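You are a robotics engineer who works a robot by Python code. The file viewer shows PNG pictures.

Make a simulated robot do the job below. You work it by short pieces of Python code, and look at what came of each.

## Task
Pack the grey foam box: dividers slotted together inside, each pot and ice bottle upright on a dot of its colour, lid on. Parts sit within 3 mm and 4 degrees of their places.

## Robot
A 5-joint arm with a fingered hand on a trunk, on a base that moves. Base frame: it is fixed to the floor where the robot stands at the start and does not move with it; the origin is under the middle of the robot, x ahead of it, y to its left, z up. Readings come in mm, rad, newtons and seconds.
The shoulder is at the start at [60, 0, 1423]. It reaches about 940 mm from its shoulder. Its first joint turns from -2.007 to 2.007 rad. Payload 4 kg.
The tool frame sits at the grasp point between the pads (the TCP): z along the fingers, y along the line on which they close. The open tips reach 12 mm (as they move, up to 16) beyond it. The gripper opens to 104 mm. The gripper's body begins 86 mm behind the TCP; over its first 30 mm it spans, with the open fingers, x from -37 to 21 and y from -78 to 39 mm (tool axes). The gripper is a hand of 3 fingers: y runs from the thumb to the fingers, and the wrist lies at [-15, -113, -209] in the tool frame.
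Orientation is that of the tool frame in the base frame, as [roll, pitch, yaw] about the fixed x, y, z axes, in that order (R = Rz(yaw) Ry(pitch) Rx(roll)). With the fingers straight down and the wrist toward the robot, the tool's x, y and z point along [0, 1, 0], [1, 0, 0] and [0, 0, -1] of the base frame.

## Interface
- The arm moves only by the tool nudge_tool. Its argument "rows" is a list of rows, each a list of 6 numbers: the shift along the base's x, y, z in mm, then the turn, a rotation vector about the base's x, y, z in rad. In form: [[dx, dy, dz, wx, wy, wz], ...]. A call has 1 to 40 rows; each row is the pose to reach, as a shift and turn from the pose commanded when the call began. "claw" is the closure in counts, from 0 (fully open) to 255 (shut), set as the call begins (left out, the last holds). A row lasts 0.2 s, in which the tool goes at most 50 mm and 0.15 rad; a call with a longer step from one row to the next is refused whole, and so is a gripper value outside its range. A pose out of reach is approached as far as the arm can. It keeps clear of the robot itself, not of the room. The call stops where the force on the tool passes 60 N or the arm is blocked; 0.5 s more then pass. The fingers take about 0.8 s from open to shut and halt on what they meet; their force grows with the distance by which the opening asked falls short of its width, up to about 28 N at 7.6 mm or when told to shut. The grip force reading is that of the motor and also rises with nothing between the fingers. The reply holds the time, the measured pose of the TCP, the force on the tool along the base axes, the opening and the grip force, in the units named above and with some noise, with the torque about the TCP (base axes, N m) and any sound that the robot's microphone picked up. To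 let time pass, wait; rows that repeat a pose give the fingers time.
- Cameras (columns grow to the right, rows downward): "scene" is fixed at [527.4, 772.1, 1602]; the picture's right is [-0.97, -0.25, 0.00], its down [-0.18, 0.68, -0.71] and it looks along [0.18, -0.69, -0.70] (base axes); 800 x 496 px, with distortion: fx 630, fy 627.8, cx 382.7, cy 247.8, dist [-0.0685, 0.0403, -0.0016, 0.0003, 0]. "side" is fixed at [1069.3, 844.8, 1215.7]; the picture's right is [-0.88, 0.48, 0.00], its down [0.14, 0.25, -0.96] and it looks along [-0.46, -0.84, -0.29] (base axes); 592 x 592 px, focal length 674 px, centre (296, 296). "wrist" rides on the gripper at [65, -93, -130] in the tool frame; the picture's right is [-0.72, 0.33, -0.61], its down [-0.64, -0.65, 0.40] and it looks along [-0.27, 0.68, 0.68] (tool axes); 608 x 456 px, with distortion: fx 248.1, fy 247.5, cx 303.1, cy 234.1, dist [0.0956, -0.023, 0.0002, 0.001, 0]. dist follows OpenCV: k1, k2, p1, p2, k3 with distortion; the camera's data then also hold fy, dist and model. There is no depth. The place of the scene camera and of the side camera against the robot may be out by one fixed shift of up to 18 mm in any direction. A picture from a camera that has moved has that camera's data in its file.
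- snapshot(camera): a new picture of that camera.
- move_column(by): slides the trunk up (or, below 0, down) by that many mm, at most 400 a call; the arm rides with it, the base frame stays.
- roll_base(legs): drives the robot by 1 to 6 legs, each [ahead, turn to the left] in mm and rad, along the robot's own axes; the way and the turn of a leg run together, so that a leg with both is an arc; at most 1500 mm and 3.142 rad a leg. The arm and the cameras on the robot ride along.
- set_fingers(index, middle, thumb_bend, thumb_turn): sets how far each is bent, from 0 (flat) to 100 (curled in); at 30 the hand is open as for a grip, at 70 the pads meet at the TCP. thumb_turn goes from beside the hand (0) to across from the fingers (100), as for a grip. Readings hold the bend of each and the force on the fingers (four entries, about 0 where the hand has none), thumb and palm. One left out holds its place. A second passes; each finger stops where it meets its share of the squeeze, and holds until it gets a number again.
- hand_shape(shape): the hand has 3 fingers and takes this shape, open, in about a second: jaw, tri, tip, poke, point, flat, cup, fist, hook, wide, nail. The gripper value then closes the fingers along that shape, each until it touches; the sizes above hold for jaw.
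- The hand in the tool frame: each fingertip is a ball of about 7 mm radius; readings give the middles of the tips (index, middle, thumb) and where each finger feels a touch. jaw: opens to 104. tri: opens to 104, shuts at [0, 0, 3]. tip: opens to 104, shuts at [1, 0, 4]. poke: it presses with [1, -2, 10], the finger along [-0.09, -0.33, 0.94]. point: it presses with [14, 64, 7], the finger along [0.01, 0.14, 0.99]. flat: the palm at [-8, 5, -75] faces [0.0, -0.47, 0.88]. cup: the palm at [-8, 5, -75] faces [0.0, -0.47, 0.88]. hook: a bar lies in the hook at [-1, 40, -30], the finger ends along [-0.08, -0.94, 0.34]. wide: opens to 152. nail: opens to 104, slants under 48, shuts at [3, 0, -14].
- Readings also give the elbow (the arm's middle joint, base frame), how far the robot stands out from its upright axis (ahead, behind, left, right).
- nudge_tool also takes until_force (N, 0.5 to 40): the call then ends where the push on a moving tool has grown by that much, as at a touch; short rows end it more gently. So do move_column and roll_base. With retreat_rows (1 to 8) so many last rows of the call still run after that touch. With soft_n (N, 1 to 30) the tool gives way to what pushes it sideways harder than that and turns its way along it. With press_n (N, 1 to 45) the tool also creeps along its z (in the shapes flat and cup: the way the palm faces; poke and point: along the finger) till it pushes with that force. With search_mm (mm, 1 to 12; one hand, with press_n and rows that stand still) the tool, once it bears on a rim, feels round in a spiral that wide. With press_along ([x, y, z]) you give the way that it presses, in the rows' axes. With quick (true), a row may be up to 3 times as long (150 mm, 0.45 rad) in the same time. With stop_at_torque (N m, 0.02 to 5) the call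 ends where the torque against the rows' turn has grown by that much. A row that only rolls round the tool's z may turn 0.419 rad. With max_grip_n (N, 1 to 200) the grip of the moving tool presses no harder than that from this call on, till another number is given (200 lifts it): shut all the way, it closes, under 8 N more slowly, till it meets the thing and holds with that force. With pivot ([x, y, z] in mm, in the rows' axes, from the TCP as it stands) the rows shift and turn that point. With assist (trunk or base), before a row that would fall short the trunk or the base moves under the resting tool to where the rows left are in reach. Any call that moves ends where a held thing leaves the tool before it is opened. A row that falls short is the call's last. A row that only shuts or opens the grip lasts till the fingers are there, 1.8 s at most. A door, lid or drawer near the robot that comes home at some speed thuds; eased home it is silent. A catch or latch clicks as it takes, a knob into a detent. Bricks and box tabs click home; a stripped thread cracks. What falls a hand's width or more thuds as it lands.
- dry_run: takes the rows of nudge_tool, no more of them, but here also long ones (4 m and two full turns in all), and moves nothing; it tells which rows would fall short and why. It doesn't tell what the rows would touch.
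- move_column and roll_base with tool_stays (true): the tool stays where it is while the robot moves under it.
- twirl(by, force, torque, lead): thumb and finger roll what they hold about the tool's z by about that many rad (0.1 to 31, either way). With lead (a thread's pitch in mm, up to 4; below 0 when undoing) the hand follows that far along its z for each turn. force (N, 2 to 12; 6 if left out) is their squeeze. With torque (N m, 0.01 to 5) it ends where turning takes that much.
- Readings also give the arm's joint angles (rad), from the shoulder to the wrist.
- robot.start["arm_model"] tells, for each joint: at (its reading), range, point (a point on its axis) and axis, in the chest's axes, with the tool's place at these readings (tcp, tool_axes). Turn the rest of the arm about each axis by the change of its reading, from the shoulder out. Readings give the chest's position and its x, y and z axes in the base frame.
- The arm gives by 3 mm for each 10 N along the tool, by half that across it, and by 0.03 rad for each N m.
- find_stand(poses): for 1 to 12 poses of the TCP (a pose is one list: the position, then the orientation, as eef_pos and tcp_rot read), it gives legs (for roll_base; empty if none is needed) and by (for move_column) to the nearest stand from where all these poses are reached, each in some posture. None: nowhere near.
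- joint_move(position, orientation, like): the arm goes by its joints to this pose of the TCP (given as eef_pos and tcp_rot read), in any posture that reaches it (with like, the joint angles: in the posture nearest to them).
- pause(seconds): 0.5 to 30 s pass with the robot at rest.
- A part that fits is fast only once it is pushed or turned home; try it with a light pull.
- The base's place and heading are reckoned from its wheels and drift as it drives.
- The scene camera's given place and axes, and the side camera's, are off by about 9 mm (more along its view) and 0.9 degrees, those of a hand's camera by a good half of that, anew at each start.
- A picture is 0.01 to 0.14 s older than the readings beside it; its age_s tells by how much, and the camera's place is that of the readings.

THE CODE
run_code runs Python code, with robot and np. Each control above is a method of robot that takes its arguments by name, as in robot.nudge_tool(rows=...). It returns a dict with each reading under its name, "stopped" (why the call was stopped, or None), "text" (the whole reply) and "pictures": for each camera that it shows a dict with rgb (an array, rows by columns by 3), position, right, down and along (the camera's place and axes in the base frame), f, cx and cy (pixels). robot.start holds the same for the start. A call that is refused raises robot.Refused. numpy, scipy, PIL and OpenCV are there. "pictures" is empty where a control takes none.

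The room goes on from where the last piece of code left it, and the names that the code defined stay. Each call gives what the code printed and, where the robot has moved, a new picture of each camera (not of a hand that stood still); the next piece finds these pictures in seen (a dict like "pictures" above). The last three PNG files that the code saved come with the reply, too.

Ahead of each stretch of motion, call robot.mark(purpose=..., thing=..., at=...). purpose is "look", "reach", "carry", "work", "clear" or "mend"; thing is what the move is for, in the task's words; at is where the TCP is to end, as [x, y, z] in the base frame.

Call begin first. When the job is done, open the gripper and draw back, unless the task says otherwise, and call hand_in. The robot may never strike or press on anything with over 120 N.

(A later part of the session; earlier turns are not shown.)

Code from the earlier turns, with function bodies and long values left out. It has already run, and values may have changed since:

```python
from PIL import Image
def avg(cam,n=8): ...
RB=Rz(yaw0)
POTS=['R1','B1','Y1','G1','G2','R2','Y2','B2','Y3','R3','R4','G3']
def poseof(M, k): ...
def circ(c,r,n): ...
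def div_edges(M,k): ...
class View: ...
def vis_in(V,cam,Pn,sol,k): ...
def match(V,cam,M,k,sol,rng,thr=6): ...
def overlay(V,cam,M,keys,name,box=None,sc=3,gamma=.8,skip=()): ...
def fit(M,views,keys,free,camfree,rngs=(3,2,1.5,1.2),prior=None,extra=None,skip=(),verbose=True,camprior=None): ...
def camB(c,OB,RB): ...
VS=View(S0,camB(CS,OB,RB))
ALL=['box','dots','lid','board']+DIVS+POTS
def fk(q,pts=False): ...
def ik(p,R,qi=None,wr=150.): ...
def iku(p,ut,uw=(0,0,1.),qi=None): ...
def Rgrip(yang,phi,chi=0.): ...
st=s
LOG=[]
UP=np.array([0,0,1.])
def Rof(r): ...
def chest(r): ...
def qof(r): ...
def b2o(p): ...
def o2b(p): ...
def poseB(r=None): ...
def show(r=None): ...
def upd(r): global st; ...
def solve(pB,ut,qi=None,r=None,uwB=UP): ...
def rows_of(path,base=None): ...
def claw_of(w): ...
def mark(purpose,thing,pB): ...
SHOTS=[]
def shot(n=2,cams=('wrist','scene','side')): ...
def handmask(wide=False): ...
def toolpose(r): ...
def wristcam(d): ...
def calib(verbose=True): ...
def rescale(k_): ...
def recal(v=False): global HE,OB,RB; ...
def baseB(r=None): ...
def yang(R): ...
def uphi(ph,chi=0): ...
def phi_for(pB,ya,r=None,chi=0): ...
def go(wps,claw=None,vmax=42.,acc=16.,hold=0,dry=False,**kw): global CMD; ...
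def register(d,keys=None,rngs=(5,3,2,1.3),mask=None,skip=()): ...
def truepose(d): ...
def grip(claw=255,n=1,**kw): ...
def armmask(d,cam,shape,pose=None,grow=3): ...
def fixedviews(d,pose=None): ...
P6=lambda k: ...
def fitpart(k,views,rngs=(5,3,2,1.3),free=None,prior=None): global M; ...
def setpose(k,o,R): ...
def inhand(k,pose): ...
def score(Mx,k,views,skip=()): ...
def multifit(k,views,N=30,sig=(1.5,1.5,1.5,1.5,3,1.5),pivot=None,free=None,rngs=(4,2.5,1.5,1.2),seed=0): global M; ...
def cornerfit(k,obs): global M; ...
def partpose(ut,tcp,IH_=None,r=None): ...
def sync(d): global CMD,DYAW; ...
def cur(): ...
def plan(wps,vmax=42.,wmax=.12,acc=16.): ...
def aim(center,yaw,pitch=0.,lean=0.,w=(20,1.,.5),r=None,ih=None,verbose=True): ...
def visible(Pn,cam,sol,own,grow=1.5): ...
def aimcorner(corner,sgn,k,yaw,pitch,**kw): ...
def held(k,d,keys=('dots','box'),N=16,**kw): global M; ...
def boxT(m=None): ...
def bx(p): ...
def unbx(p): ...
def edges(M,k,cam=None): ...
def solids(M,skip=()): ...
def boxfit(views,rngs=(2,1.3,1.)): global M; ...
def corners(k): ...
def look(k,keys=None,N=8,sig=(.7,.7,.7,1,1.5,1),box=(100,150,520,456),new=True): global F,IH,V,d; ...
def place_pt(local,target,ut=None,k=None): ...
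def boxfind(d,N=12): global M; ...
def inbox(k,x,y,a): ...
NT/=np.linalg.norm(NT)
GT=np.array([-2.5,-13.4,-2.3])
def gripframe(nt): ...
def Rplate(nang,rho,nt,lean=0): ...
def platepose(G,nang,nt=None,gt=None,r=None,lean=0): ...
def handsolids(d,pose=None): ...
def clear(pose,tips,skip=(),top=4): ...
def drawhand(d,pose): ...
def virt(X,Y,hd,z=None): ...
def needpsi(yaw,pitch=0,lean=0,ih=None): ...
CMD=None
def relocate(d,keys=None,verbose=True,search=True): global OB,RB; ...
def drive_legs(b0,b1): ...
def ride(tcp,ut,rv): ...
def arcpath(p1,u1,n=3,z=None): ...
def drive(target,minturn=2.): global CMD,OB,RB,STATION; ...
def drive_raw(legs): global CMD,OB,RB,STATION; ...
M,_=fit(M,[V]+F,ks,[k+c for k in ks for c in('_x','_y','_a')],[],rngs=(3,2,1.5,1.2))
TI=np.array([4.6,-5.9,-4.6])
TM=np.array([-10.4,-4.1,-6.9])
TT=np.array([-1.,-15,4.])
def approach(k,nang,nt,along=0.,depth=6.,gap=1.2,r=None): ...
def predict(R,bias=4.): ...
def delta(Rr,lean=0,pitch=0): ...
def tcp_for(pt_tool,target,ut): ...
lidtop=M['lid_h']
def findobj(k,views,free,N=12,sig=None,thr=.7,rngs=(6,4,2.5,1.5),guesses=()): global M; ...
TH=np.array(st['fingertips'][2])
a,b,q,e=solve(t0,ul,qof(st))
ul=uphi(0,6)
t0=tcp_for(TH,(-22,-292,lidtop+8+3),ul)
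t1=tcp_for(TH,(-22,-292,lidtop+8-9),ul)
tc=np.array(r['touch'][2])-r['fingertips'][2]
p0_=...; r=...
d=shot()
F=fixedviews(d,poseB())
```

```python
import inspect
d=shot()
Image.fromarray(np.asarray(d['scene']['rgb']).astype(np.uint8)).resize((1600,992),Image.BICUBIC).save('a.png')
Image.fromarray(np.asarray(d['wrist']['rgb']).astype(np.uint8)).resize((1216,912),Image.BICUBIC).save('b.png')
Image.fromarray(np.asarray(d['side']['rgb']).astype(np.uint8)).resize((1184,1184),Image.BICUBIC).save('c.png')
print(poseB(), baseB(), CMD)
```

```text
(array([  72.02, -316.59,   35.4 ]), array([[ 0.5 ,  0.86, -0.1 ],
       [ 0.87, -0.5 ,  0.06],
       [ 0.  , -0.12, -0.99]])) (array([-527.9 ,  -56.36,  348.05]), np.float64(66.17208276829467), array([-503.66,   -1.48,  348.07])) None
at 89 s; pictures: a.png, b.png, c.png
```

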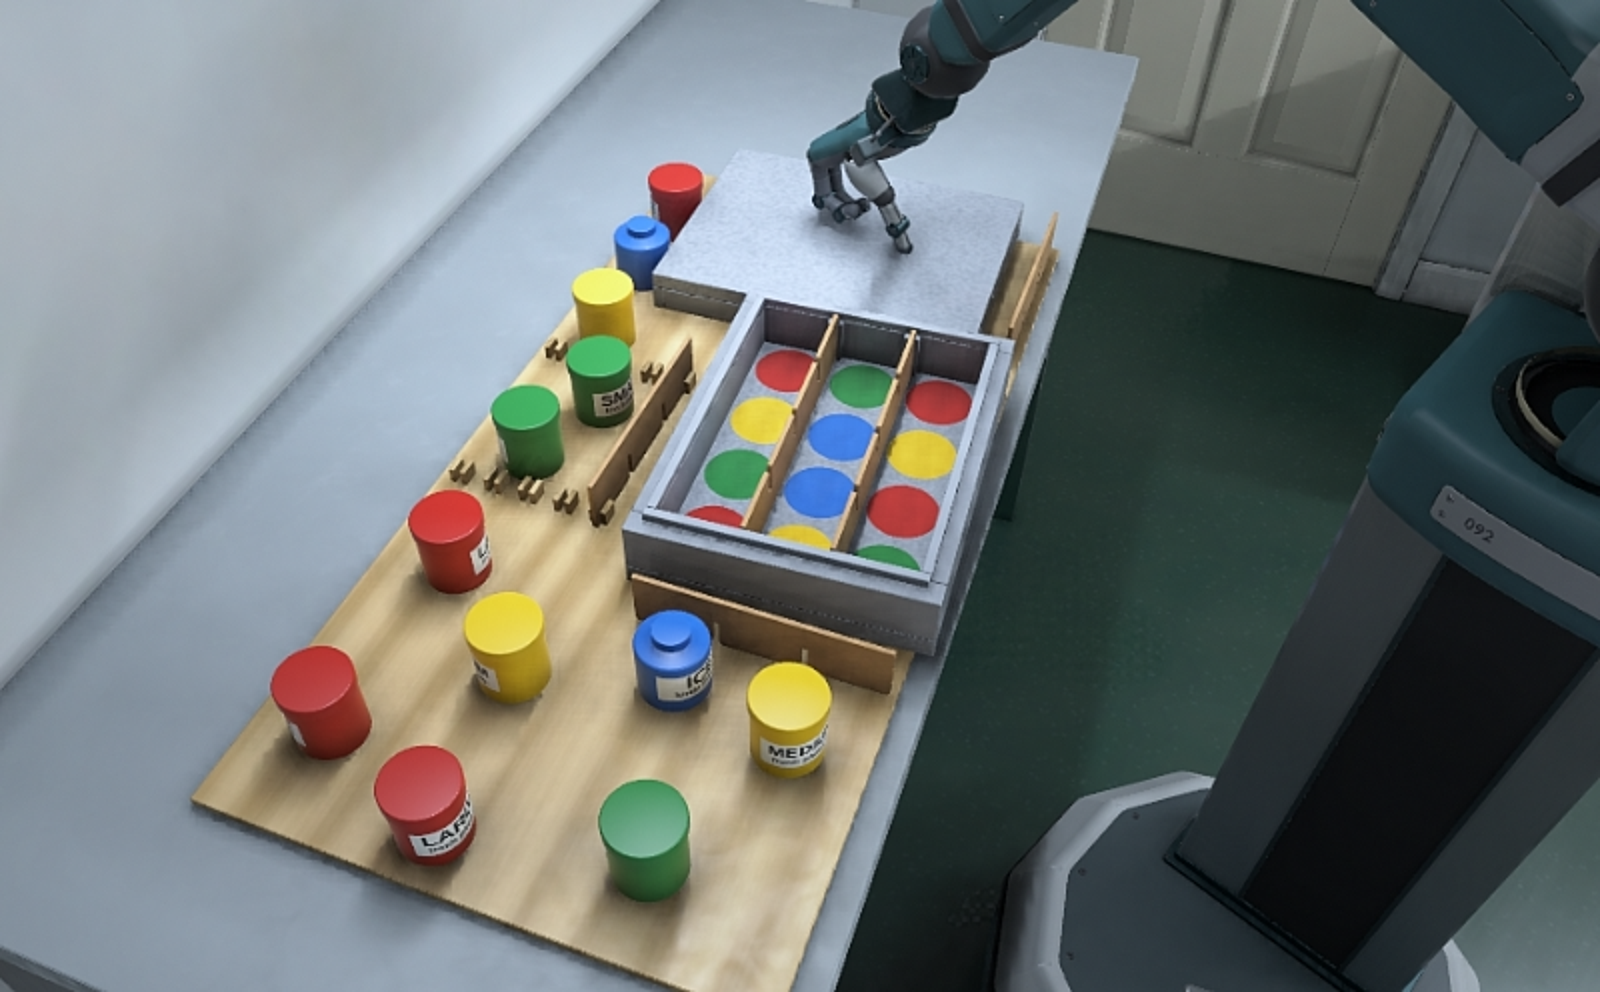

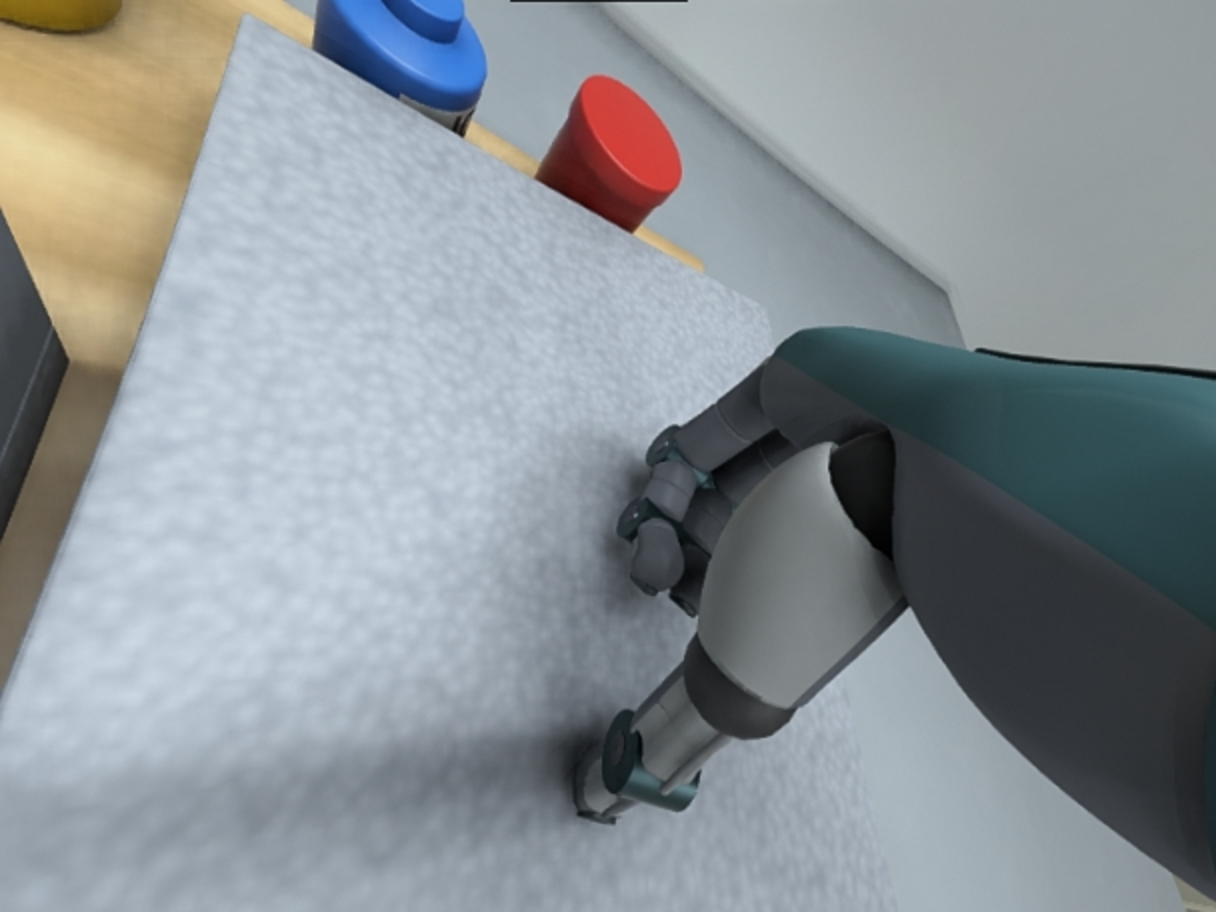

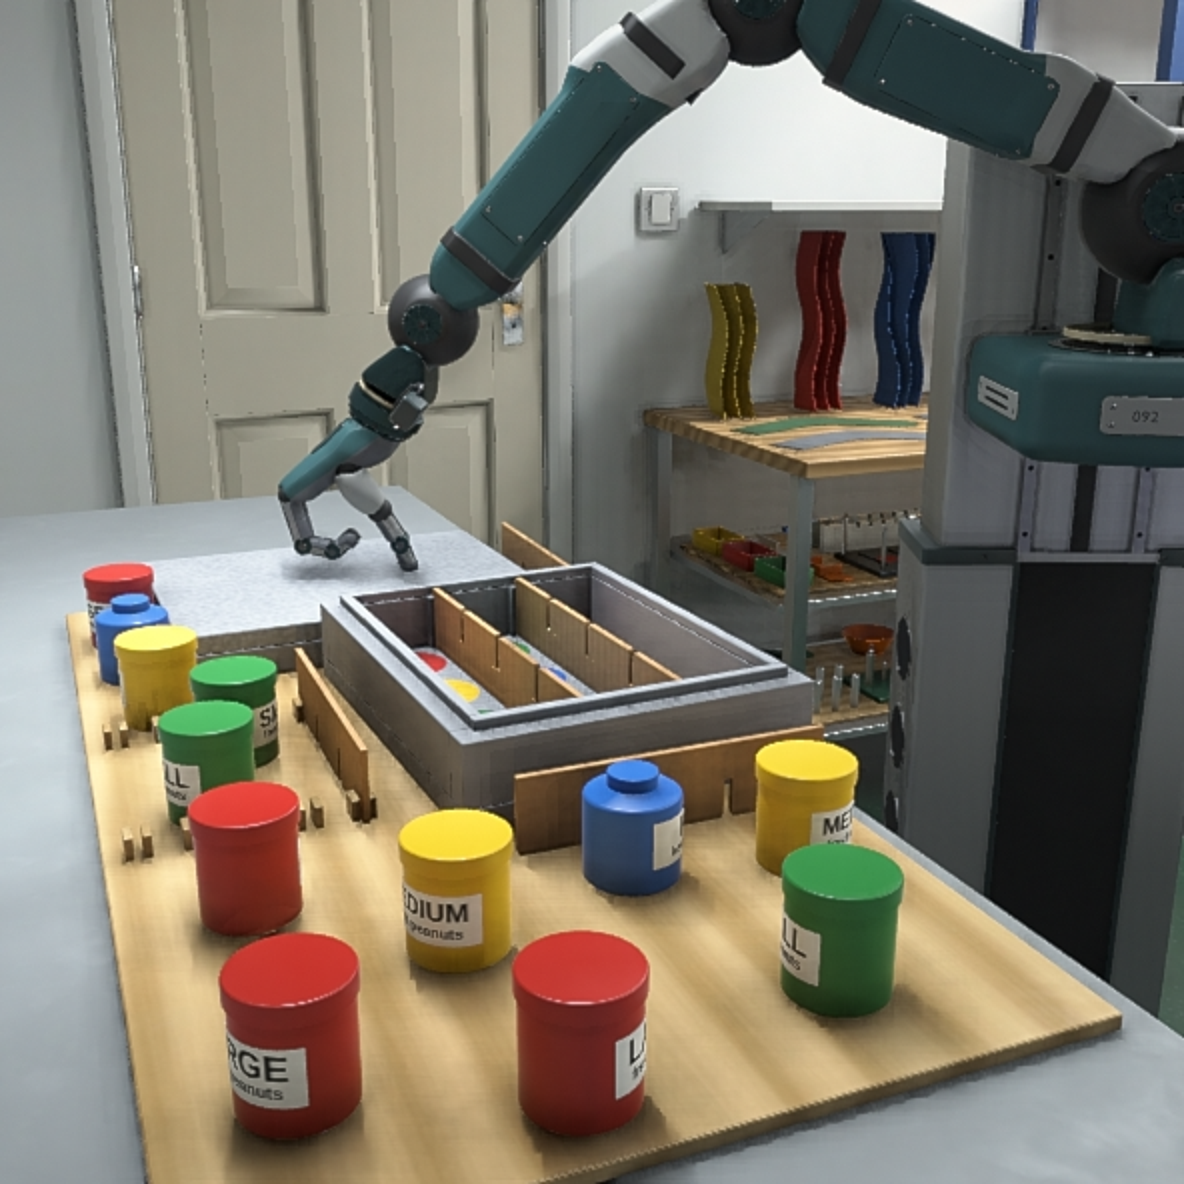

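```python
print(TI,TM,TT,GT,NT)
for nt in [(-0.03,.99,-.1),(-0.03,.98,-.2),(-0.03,1,0)]:
  for dep in (5,7):
    p,R=approach('S3',np.degrees(M['S3_a'])-90,nt,depth=dep)
    for lx in (70.7,78,86):
        M0=dict(M);M['lid_x']=lx
        print('   ',nt,dep,lx,clear((p,R),[list(TI),list(TM),list(TT)],top=3))
        M.update(M0)
```

```text
[ 4.6 -5.9 -4.6] [-10.4  -4.1  -6.9] [ -1. -15.   4.] [ -2.5 -13.4  -2.3] [ 0.17  0.92 -0.36]
rho -25.9 tcp [-100.69 -312.71   31.45] q [ 1.78  0.76  2.13 -0.44 -0.79] e 0.00 res 0.00
rho -25.6 tcp [ -97.96 -311.22   31.57] q [ 1.78  0.76  2.12 -0.43 -0.78] e 0.00 res 0.00
  tips n [10.2  12.67  0.46] t [ 8.7 -3.7  0. ] z [34.23 42.82 30.05] up_t [-0.45 -0.1  -0.89]
    (-0.03, 0.99, -0.1) 5 70.7 [('S3', (-9.9, 32)), ('lid', (-5.1, 5)), ('board', (21.7, 32))]
    (-0.03, 0.99, -0.1) 5 78 [('S3', (-9.9, 32)), ('lid', (-0.7, 6)), ('board', (21.7, 32))]
    (-0.03, 0.99, -0.1) 5 86 [('S3', (-9.9, 32)), ('lid', (4.0, 22)), ('board', (21.7, 32))]
rho -25.9 tcp [-100.69 -312.71   31.45] q [ 1.78  0.76  2.13 -0.44 -0.79] e 0.00 res 0.00
rho -25.6 tcp [ -97.96 -311.22   29.57] q [ 1.78  0.76  2.12 -0.43 -0.78] e 0.00 res -0.00
  tips n [10.2  12.67  0.46] t [ 8.7 -3.7  0. ] z [32.23 40.82 28.05] up_t [-0.45 -0.1  -0.89]
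    (-0.03, 0.99, -0.1) 7 70.7 [('S3', (-9.9, 32)), ('lid', (-6.9, 5)), ('board', (19.7, 32))]
    (-0.03, 0.99, -0.1) 7 78 [('S3', (-9.9, 32)), ('lid', (-2.4, 6)), ('board', (19.7, 32))]
    (-0.03, 0.99, -0.1) 7 86 [('S3', (-9.9, 32)), ('lid', (2.1, 22)), ('board', (19.7, 32))]
rho -20.2 tcp [-101.12 -312.72   30.36] q [ 1.79  0.75  2.04 -0.22 -0.74] e 0.00 res -0.00
rho -20.1 tcp [ -98.51 -311.95   31.98] q [ 1.78  0.75  2.04 -0.21 -0.74] e 0.00 res -0.00
  tips n [10.2  12.87 -0.26] t [ 7.88 -5.39  0.  ] z [35.72 42.82 31.66] up_t [-0.36 -0.2  -0.91]
    (-0.03, 0.98, -0.2) 5 70.7 [('S3', (-10.1, 32)), ('lid', (-5.5, 20)), ('board', (23.4, 32))]
    (-0.03, 0.98, -0.2) 5 78 [('S3', (-10.1, 32)), ('lid', (-2.1, 21)), ('board', (23.4, 32))]
    (-0.03, 0.98, -0.2) 5 86 [('S3', (-10.1, 32)), ('lid', (1.4, 22)), ('board', (23.4, 32))]
rho -20.2 tcp [-101.12 -312.72   30.36] q [ 1.79  0.75  2.04 -0.22 -0.74] e 0.00 res -0.00
rho -20.1 tcp [ -98.51 -311.95   29.98] q [ 1.78  0.76  2.04 -0.21 -0.74] e 0.00 res 0.00
  tips n [10.2  12.87 -0.26] t [ 7.88 -5.39  0.  ] z [33.72 40.82 29.66] up_t [-0.36 -0.2  -0.91]
    (-0.03, 0.98, -0.2) 7 70.7 [('S3', (-10.1, 32)), ('lid', (-7.1, 20)), ('board', (21.4, 32))]
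    (-0.03, 0.98, -0.2) 7 78 [('S3', (-10.1, 32)), ('lid', (-4.0, 21)), ('board', (21.4, 32))]
    (-0.03, 0.98, -0.2) 7 86 [('S3', (-10.1, 32)), ('lid', (-0.5, 22)), ('board', (21.4, 32))]
rho -32.5 tcp [-100.39 -312.51   32.47] q [ 1.78  0.79  2.2  -0.68 -0.85] e 0.00 res -0.00
rho -32.0 tcp [ -97.45 -310.21   31.24] q [ 1.77  0.79  2.19 -0.67 -0.84] e 0.00 res 0.00
  tips n [10.2  12.45  1.27] t [ 9.63 -1.59  0.  ] z [32.68 42.82 28.72] up_t [-0.55 -0.02 -0.84]
    (-0.03, 1, 0) 5 70.7 [('S3', (-9.2, 33)), ('lid', (-5.4, 5)), ('board', (20.4, 32))]
    (-0.03, 1, 0) 5 78 [('S3', (-9.2, 33)), ('lid', (-0.6, 6)), ('board', (20.4, 32))]
    (-0.03, 1, 0) 5 86 [('S3', (-9.2, 33)), ('lid', (4.6, 7)), ('board', (20.4, 32))]
rho -32.5 tcp [-100.39 -312.51   32.47] q [ 1.78  0.79  2.2  -0.68 -0.85] e 0.00 res -0.00
rho -32.0 tcp [ -97.45 -310.21   29.24] q [ 1.77  0.8   2.19 -0.67 -0.84] e 0.00 res 0.00
  tips n [10.2  12.45  1.27] t [ 9.63 -1.59  0.  ] z [30.68 40.82 26.72] up_t [-0.55 -0.02 -0.84]
    (-0.03, 1, 0) 7 70.7 [('S3', (-9.2, 33)), ('lid', (-6.4, 5)), ('board', (18.4, 32))]
    (-0.03, 1, 0) 7 78 [('S3', (-9.2, 33)), ('lid', (-2.0, 6)), ('board', (18.4, 32))]
    (-0.03, 1, 0) 7 86 [('S3', (-9.2, 33)), ('lid', (2.8, 9)), ('board', (18.4, 32))]
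at 89 s; pictures: none, as the robot has not moved
```

```python
p,R=cur()
tg=p+[19,-2,-3]
mark('work','lid',tg)
r=go([(p+[3,0,-3],None),(tg,None)],vmax=8,acc=6)
print(r['fingertips'],r['touch'],r['finger forces'])
d=shot();Fv=fixedviews(d,poseB(d['st']))
findobj('lid',Fv,['lid_x','lid_y','lid_a'],guesses=[(15,-3,0),(8,-3,0),(0,0,0),(18,-8,0)])
for k in ['R1','B1']: findobj(k,Fv,[k+'_x',k+'_y'],guesses=[(15,-3),(8,-3),(0,0)])
overlay(Fv[0],Fv[0].cam,M,['lid','R1','B1','S3','Y1'],'a.png',(270,50,570,220),5)
```

```text
t 89.8 stop: None | B [  88.59 -318.9    34.62] yang -29.37 up_t [ 0.   -0.12 -0.99] F [-3.3, 0.5, 7.7] open 43.7 gf 3.6 ff [0.1, 0.1, 0.0, 0.1, 7.1, 0.1]
   err [-2.42 -0.3   2.22] [0.59 3.11 1.47]
[[3.6, -17.0, -33.6], [-8.7, -13.8, -34.8], [-22.0, -59.5, -3.5]] [None, None, [-22.1, -59.4, 3.1]] [0.1, 0.1, 0.0, 0.1, 7.1, 0.1]
lid score 0.88 n 212 [  83.88 -312.72   91.9 ]
R1 score 0.86 n 131 [ 264.72 -315.44]
B1 score 0.85 n 73 [ 261.6  -227.56]
at 90 s; pictures: scene, wrist, side, a.png
```

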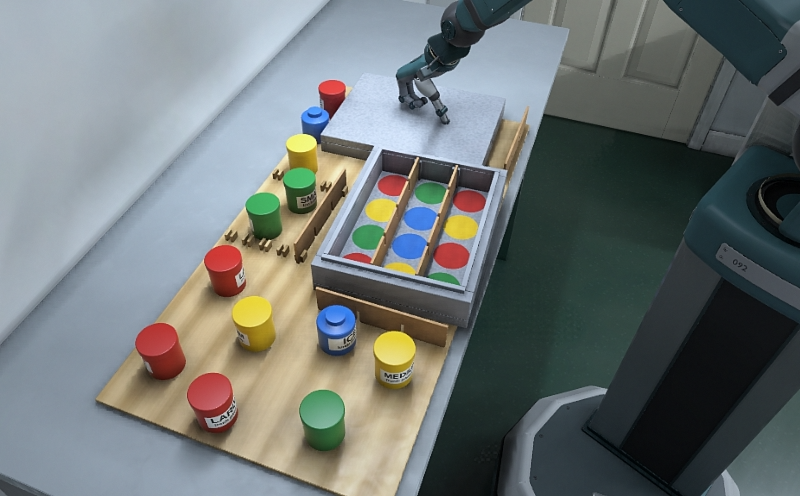

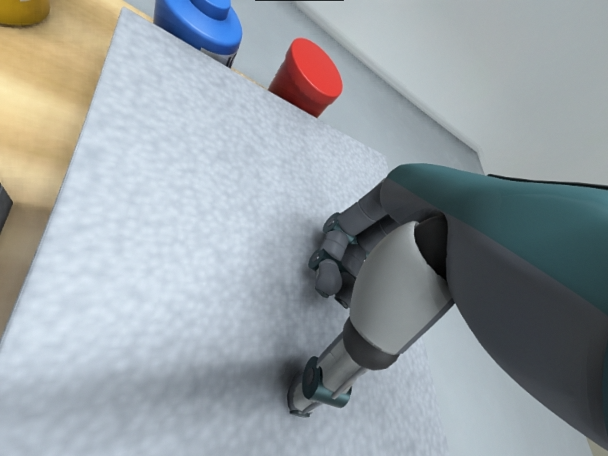

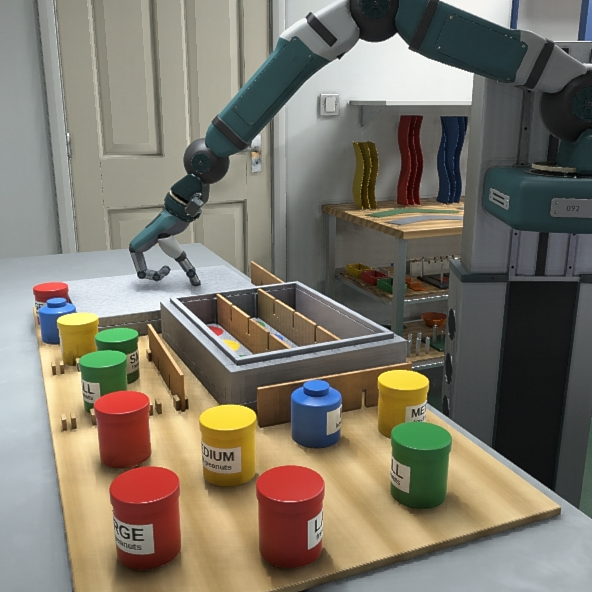

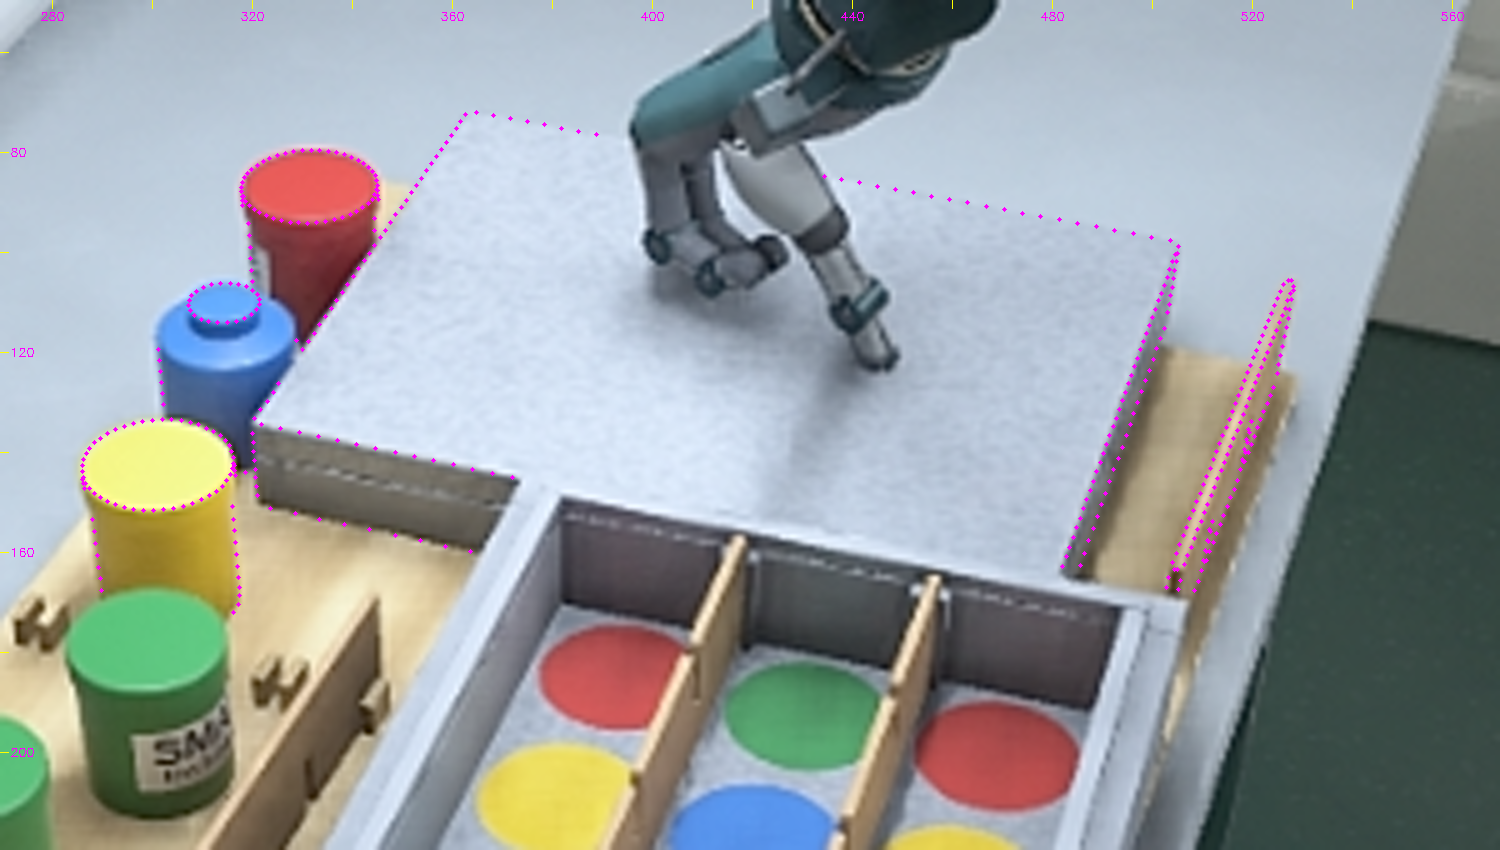

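```python
p,R=cur()
pa,Ra=approach('S3',np.degrees(M['S3_a'])-90,(-0.03,.99,-.1),depth=6.5)
ua=Ra.T@UP
hov=pa+[4,0,48]
mark('reach','short divider',hov)
r=go([(p+[3.5,0,0],None),(p+[4,0,14],None),(p+[-30,2,50],None),(hov+[30,0,14],ua),(hov,ua)],vmax=36,acc=14)
upd(robot.set_fingers(index=76,middle=76,thumb_bend=48));print(st['fingertips'],st['bend'])
d=shot();V=register(d,['box','dots','board','lid','S3']+POTS);sync(d)
Fv=fixedviews(d,truepose(d))
findobj('lid',Fv+[V],['lid_x','lid_y','lid_a'],guesses=[(3,0,0),(0,0,0)])
for k in ['R1','B1']: findobj(k,Fv+[V],[k+'_x',k+'_y'],guesses=[(3,0),(0,0)])
findobj('S3',Fv+[V],['S3_x','S3_y','S3_a'],guesses=[(0,0,0)])
overlay(V,V.cam,M,['lid','R1','B1','S3','Y1','board','box'],'a.png',None,2.4)
```

```text
rho -25.9 tcp [-100.69 -312.71   31.45] q [ 1.78  0.76  2.13 -0.44 -0.79] e 0.00 res -0.00
rho -25.6 tcp [ -97.96 -311.22   30.07] q [ 1.78  0.76  2.12 -0.43 -0.78] e 0.00 res 0.00
  tips n [10.2  12.67  0.46] t [ 8.7 -3.7  0. ] z [32.73 41.32 28.55] up_t [-0.45 -0.1  -0.89]
t 92.6 stop: None | B [ -90.92 -309.4    77.63] yang -0.89 up_t [-0.45 -0.09 -0.89] F [-0.2, 0.3, 0.4] open 41.0 gf 0.0 ff [0.0, 0.1, 0.0, 0.0, 0.1, 0.0]
   err [ 3.04  1.84 -0.47] [ -2.58 -10.25   2.54]
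t 93.9 stop: None | B [ -90.98 -308.4    77.03] yang -0.88 up_t [-0.45 -0.1  -0.89] F [0.0, -0.1, -0.3] open 16.2 gf 0.0 ff [0.0, 0.1, 0.0, 0.0, 0.0, 0.0]
[[4.8, -11.3, -13.7], [-9.6, -4.5, -10.1], [-5.0, -36.5, 2.8]] [80.0, 77.0, 49.0, 100.0]
n 483 med|r| 0.276
pnp-odo [ 0.26  0.62 -0.42] [-1.11  4.5  -2.65] sd [0.05 0.09 0.13 0.59 0.31 0.19]
true [ -91.44 -308.11   76.36] dyaw -0.47
lid score 0.85 n 370 [  88.94 -312.56   91.91]
R1 score 0.74 n 187 [ 269.64 -315.22]
B1 score 0.72 n 102 [ 266.29 -227.03]
S3 score 0.86 n 311 [-113.7  -313.62   89.51]
at 94 s; pictures: scene, wrist, side, a.png
```

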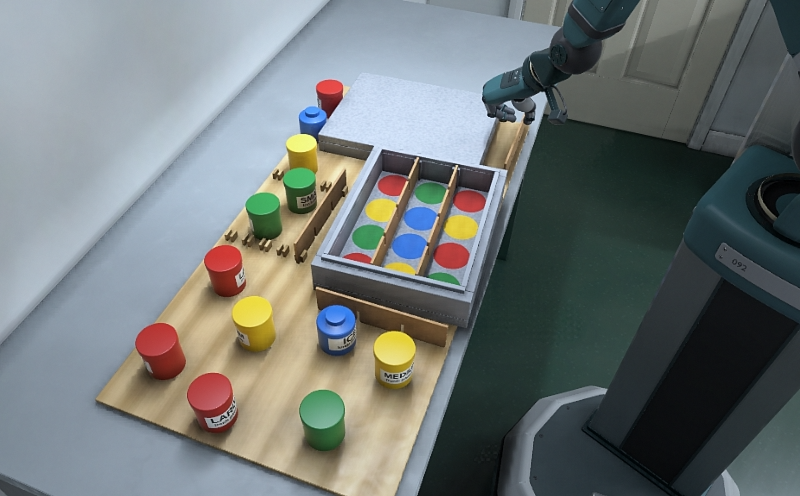

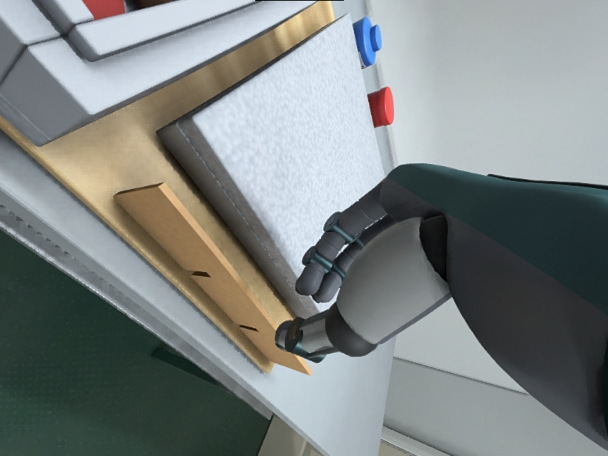

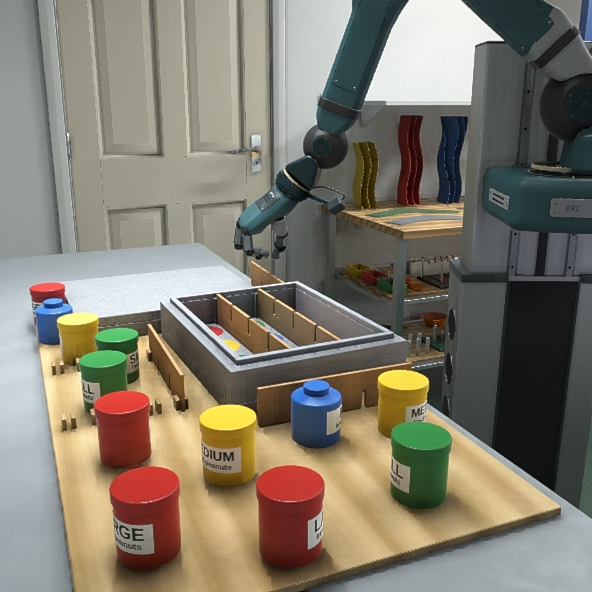

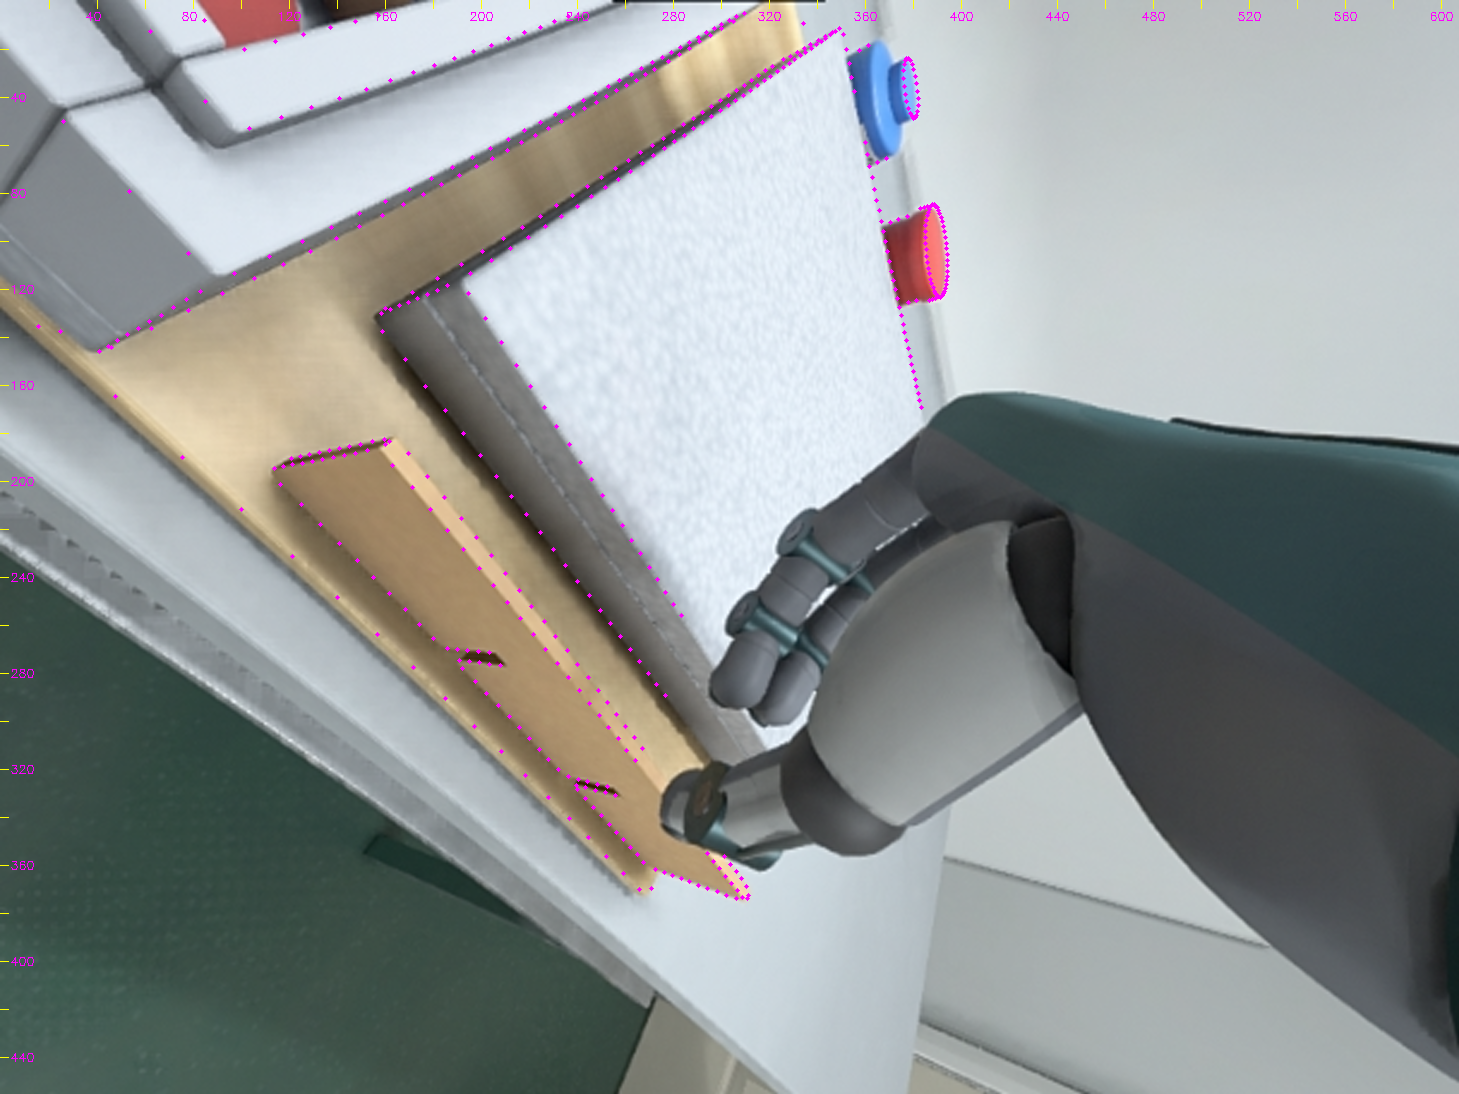

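```python
for l in LOG:
    if l.get('shape')=='fingers': print(l['time'],l['bend'],l['fingertips'],l['finger forces'],l['opening'])
r=robot.snapshot(camera='wrist');print({k:r.get(k) for k in ['time','bend','fingertips']})
```

```text
37.3 [76.0, 76.0, 58.0, 100.0] [[4.6, -5.9, -4.6], [-10.4, -4.1, -6.9], [-1.3, -26.6, 3.5]] [0.1, 0.1, 0.1, 0.0, 0.0, 0.0] 8.9
38.2 [76.0, 76.0, 58.0, 100.0] [[4.6, -5.9, -4.6], [-10.4, -4.1, -6.9], [-1.9, -36.9, 3.8]] [0.1, 0.0, 0.0, 0.0, 0.0, 0.1] 17.1
41.5 [76.0, 76.0, 58.0, 100.0] [[4.6, -5.9, -4.6], [-10.4, -4.1, -6.9], [-1.9, -36.9, 3.8]] [0.0, 0.0, 0.0, 0.0, 0.1, 0.0] 17.1
42.9 [76.0, 76.0, 58.0, 100.0] [[4.6, -5.9, -4.6], [-10.4, -4.1, -6.9], [-1.9, -36.9, 3.8]] [0.0, 0.0, 0.0, 0.0, 0.0, 0.0] 17.1
44.0 [75.0, 74.0, 70.0, 100.0] [[4.8, -4.7, -4.4], [-10.7, 0.8, -4.9], [-2.0, -14.1, 3.2]] [9.1, 16.4, 0.0, 0.0, 26.7, 0.0] 0.1
46.0 [75.0, 75.0, 70.0, 100.0] [[4.8, -4.7, -4.4], [-10.4, -2.7, -5.6], [-0.2, -15.4, 5.0]] [12.7, 12.5, 0.1, 0.0, 25.8, 0.1] 0.4
51.0 [75.0, 75.0, 70.0, 100.0] [[4.8, -4.7, -4.4], [-10.4, -2.7, -5.6], [-0.2, -15.4, 5.0]] [12.5, 12.7, 0.1, 0.0, 25.8, 0.0] 0.4
57.5 [75.0, 75.0, 70.0, 100.0] [[4.8, -4.7, -4.4], [-10.4, -2.7, -5.6], [-0.2, -15.4, 5.0]] [12.2, 13.0, 0.1, 0.1, 25.5, 0.0] 0.3
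66.3 [75.0, 75.0, 70.0, 100.0] [[4.8, -4.7, -4.4], [-10.4, -2.7, -5.6], [0.4, -15.4, 3.8]] [12.0, 12.7, 0.0, 0.0, 25.1, 0.0] 0.1
67.9 [75.0, 75.0, 70.0, 100.0] [[4.8, -4.7, -4.4], [-10.4, -2.7, -5.6], [0.4, -15.4, 3.8]] [12.1, 12.9, 0.0, 0.1, 25.1, 0.0] 0.1
69.8 [75.0, 75.0, 70.0, 100.0] [[4.8, -4.7, -4.4], [-10.4, -2.7, -5.6], [0.4, -15.4, 3.8]] [12.1, 13.0, 0.0, 0.1, 25.3, 0.1] 0.1
71.9 [75.0, 75.0, 70.0, 100.0] [[4.8, -4.7, -4.4], [-10.4, -2.7, -5.6], [0.4, -15.4, 3.8]] [11.2, 14.5, 0.1, 0.1, 25.9, 0.0] 0.1
73.1 [73.0, 73.0, 42.0, 100.0] [[6.0, -0.1, -0.6], [-9.5, 0.8, -2.1], [-8.4, -49.3, 1.4]] [0.1, 0.1, 0.1, 0.1, 0.1, 0.1] 35.5
75.1 [73.0, 73.0, 43.0, 100.0] [[6.0, -0.1, -0.6], [-9.5, 0.8, -2.1], [-8.4, -49.3, 1.4]] [0.0, 0.1, 0.0, 0.0, 0.0, 0.0] 35.7
76.9 [73.0, 73.0, 43.0, 100.0] [[6.0, -0.1, -0.6], [-9.5, 0.8, -2.1], [-8.4, -49.3, 1.4]] [0.0, 0.1, 0.0, 0.0, 0.1, 0.1] 35.7
78.3 [73.0, 73.0, 43.0, 100.0] [[6.0, -0.1, -0.6], [-9.5, 0.8, -2.1], [-8.4, -49.3, 1.4]] [0.1, 0.1, 0.0, 0.1, 0.0, 0.1] 35.7
79.8 [73.0, 73.0, 42.0, 100.0] [[6.0, -0.1, -0.6], [-9.5, 0.8, -2.1], [-6.7, -48.2, 2.4]] [0.0, 0.1, 0.0, 0.1, 2.1, 0.2] 34.5
81.7 [73.0, 73.0, 34.0, 100.0] [[6.0, -0.1, -0.6], [-9.5, 0.8, -2.1], [-1.3, -44.4, 4.0]] [0.0, 0.0, 0.0, 0.1, 7.7, 0.0] 31.0
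82.8 [73.0, 73.0, 42.0, 100.0] [[6.0, -0.1, -0.6], [-9.5, 0.8, -2.1], [-6.6, -48.9, 2.6]] [0.0, 0.1, 0.1, 0.1, 0.0, 0.1] 35.5
84.1 [82.0, 85.0, 33.0, 100.0] [[4.0, -13.6, -17.9], [-8.5, -15.6, -28.0], [-10.5, -62.2, -0.9]] [0.0, 0.1, 0.0, 0.0, 0.1, 0.1] 37.6
86.8 [88.0, 88.0, 22.0, 100.0] [[3.6, -17.0, -33.6], [-8.7, -13.8, -34.8], [-17.0, -54.9, -0.3]] [0.0, 0.0, 0.0, 0.0, 5.4, 0.0] 40.4
88.8 [88.0, 88.0, 37.0, 100.0] [[3.6, -17.0, -33.6], [-8.7, -13.8, -34.8], [-21.5, -58.4, -2.8]] [0.0, 0.0, 0.1, 0.0, 3.2, 0.1] 42.9
89.8 [88.0, 88.0, 36.0, 100.0] [[3.6, -17.0, -33.6], [-8.7, -13.8, -34.8], [-22.0, -59.5, -3.5]] [0.1, 0.1, 0.0, 0.1, 7.1, 0.1] 43.7
92.6 [88.0, 88.0, 37.0, 100.0] [[3.6, -17.0, -33.6], [-8.7, -13.8, -34.8], [-20.2, -56.6, -1.8]] [0.0, 0.1, 0.0, 0.0, 0.1, 0.0] 41.0
93.9 [80.0, 77.0, 49.0, 100.0] [[4.8, -11.3, -13.7], [-9.6, -4.5, -10.1], [-5.0, -36.5, 2.8]] [0.0, 0.1, 0.0, 0.0, 0.0, 0.0] 16.2
{'time': None, 'bend': None, 'fingertips': None}
at 94 s; pictures: none, as the robot has not moved
```

```python
old=[s for s in SHOTS if abs(s['st']['time']-41.5)<1.6][0]
a=np.asarray(old['wrist']['rgb'],float);b=np.asarray(avg('wrist',2)['rgb'],float)
im=np.hstack([a[200:380,250:420],b[200:380,250:420]]).astype(np.uint8)
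Image.fromarray(im).resize((1360,720),Image.BICUBIC).save('a.png')
```

```text
at 94 s; pictures: a.png
```

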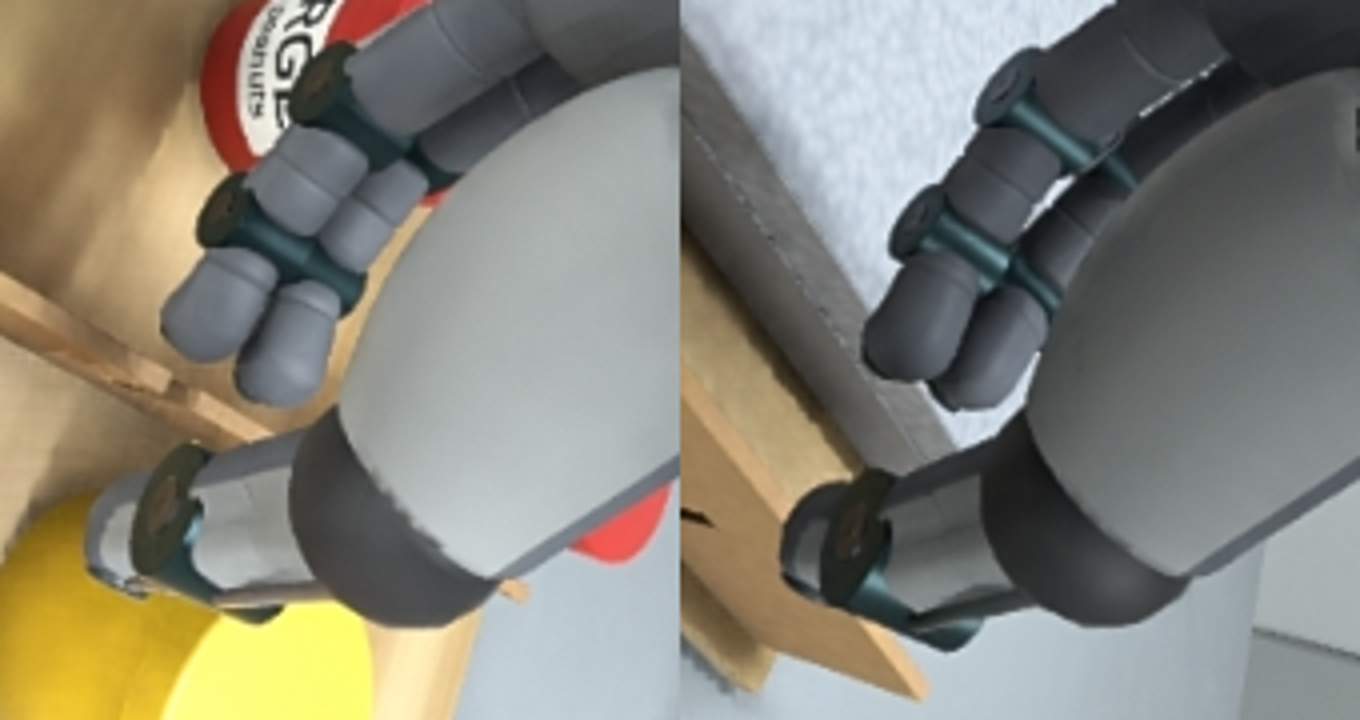

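```python
pa,Ra=approach('S3',np.degrees(M['S3_a'])-90,(-0.03,.99,-.1),depth=7)
ua=Ra.T@UP
print(clear((pa+[2.5,0,0],Ra),[list(TI),list(TM),[-1.9,-36.9,3.8]]))
mark('reach','short divider',pa)
r=go([(pa+[3,0,28],ua)],vmax=16,acc=10)
print(r['fingertips'],r['bend'])
```

```text
rho -26.1 tcp [-100.67 -312.82   31.44] q [ 1.78  0.76  2.13 -0.44 -0.79] e 0.00 res -0.00
rho -25.8 tcp [ -97.93 -311.3    29.55] q [ 1.78  0.76  2.12 -0.44 -0.79] e 0.00 res 0.00
  tips n [10.2  12.67  0.46] t [ 8.72 -3.65  0.  ] z [32.18 40.82 28.03] up_t [-0.45 -0.1  -0.89]
[('lid', (2.2, 22)), ('S3', (3.3, 0)), ('board', (23.5, 32)), ('box', (72.7, 46))]
t 95.1 stop: None | B [ -94.77 -311.14   57.62] yang -1.20 up_t [-0.45 -0.1  -0.89] F [0.0, 0.3, -0.2] open 17.9 gf 0.1 ff [0.0, 0.1, 0.0, 0.1, 0.0, 0.0]
   err [0.16 0.19 0.05] [ 1.98 -1.29 -5.25]
[[5.3, -5.5, -5.9], [-10.0, -3.6, -7.3], [-5.0, -36.5, 2.8]] [76.0, 76.0, 58.0, 100.0]
at 95 s; pictures: scene, wrist, side
```

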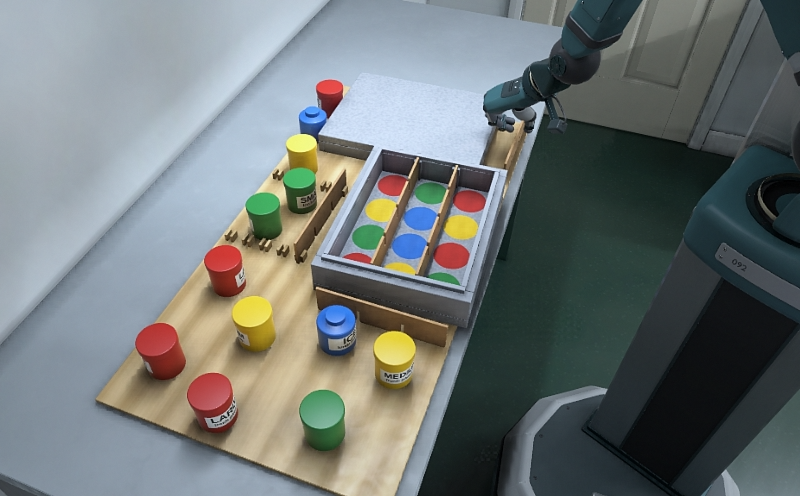

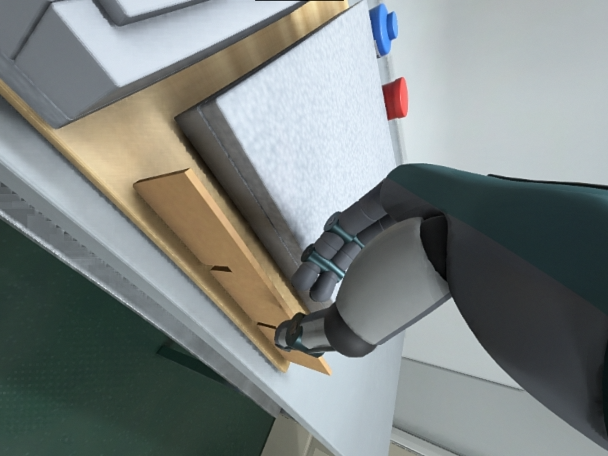

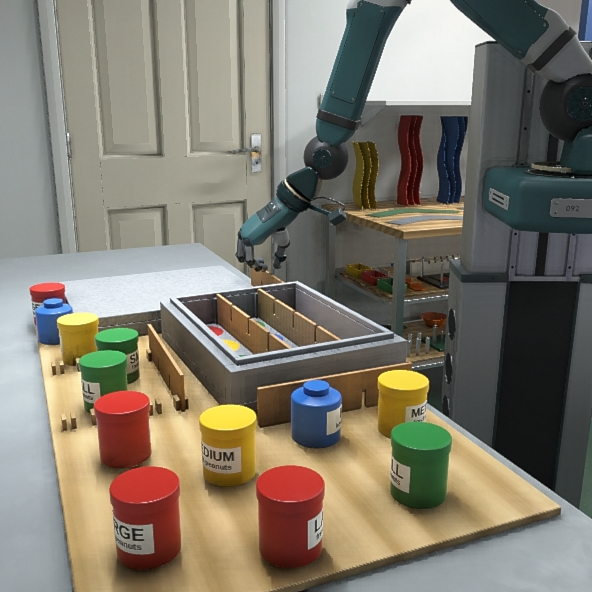

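```python
d=shot();V=register(d,['box','board','lid','S3']+POTS);sync(d)
tg=pa+[-0.3,0,-0.8]
r=go([(tg+[3,0,12],ua),(tg+[2,0,2],ua),(tg,ua)],vmax=9,acc=6)
d=shot();V=register(d,['box','board','lid']+POTS);sync(d)
findobj('S3',fixedviews(d,truepose(d))+[V],['S3_x','S3_y','S3_a'],guesses=[(0,0,0)])
p,R=truepose(d);o,Rk=poseof(M,'S3');W=np.array(st['fingertips'])@R.T+p;print((W-o)@Rk)
overlay(V,V.cam,M,['lid','S3','board','box'],'a.png',(100,120,420,420),4)
```

```text
n 437 med|r| 0.243
pnp-odo [-0.64  0.25 -0.07] [ 0.39  0.6  -0.51] sd [0.04 0.08 0.12 0.53 0.27 0.19]
true [ -95.53 -310.9    57.46] dyaw -0.14
t 96.5 stop: None | B [ -98.23 -313.43   29.22] yang -1.26 up_t [-0.45 -0.1  -0.89] F [-0.7, -0.1, 0.0] open 17.9 gf 0.0 ff [0.1, 0.0, 0.0, 0.0, 0.0, 0.1]
   err [ 0.01 -2.09  0.44] [ 0.92  0.46 -2.17]
n 219 med|r| 0.235
pnp-odo [ 0.25  1.17 -0.5 ] [-2.49  0.45 -1.36] sd [0.08 0.08 0.17 0.65 0.39 0.26]
true [ -98.18 -312.6    28.98] dyaw -0.24
S3 score 0.81 n 170 [-112.96 -313.78   89.6 ]
[[  8.78  -9.72  32.37]
 [ -4.24 -12.25  40.35]
 [ -3.83  21.64  32.57]]
at 97 s; pictures: scene, wrist, side, a.png
```

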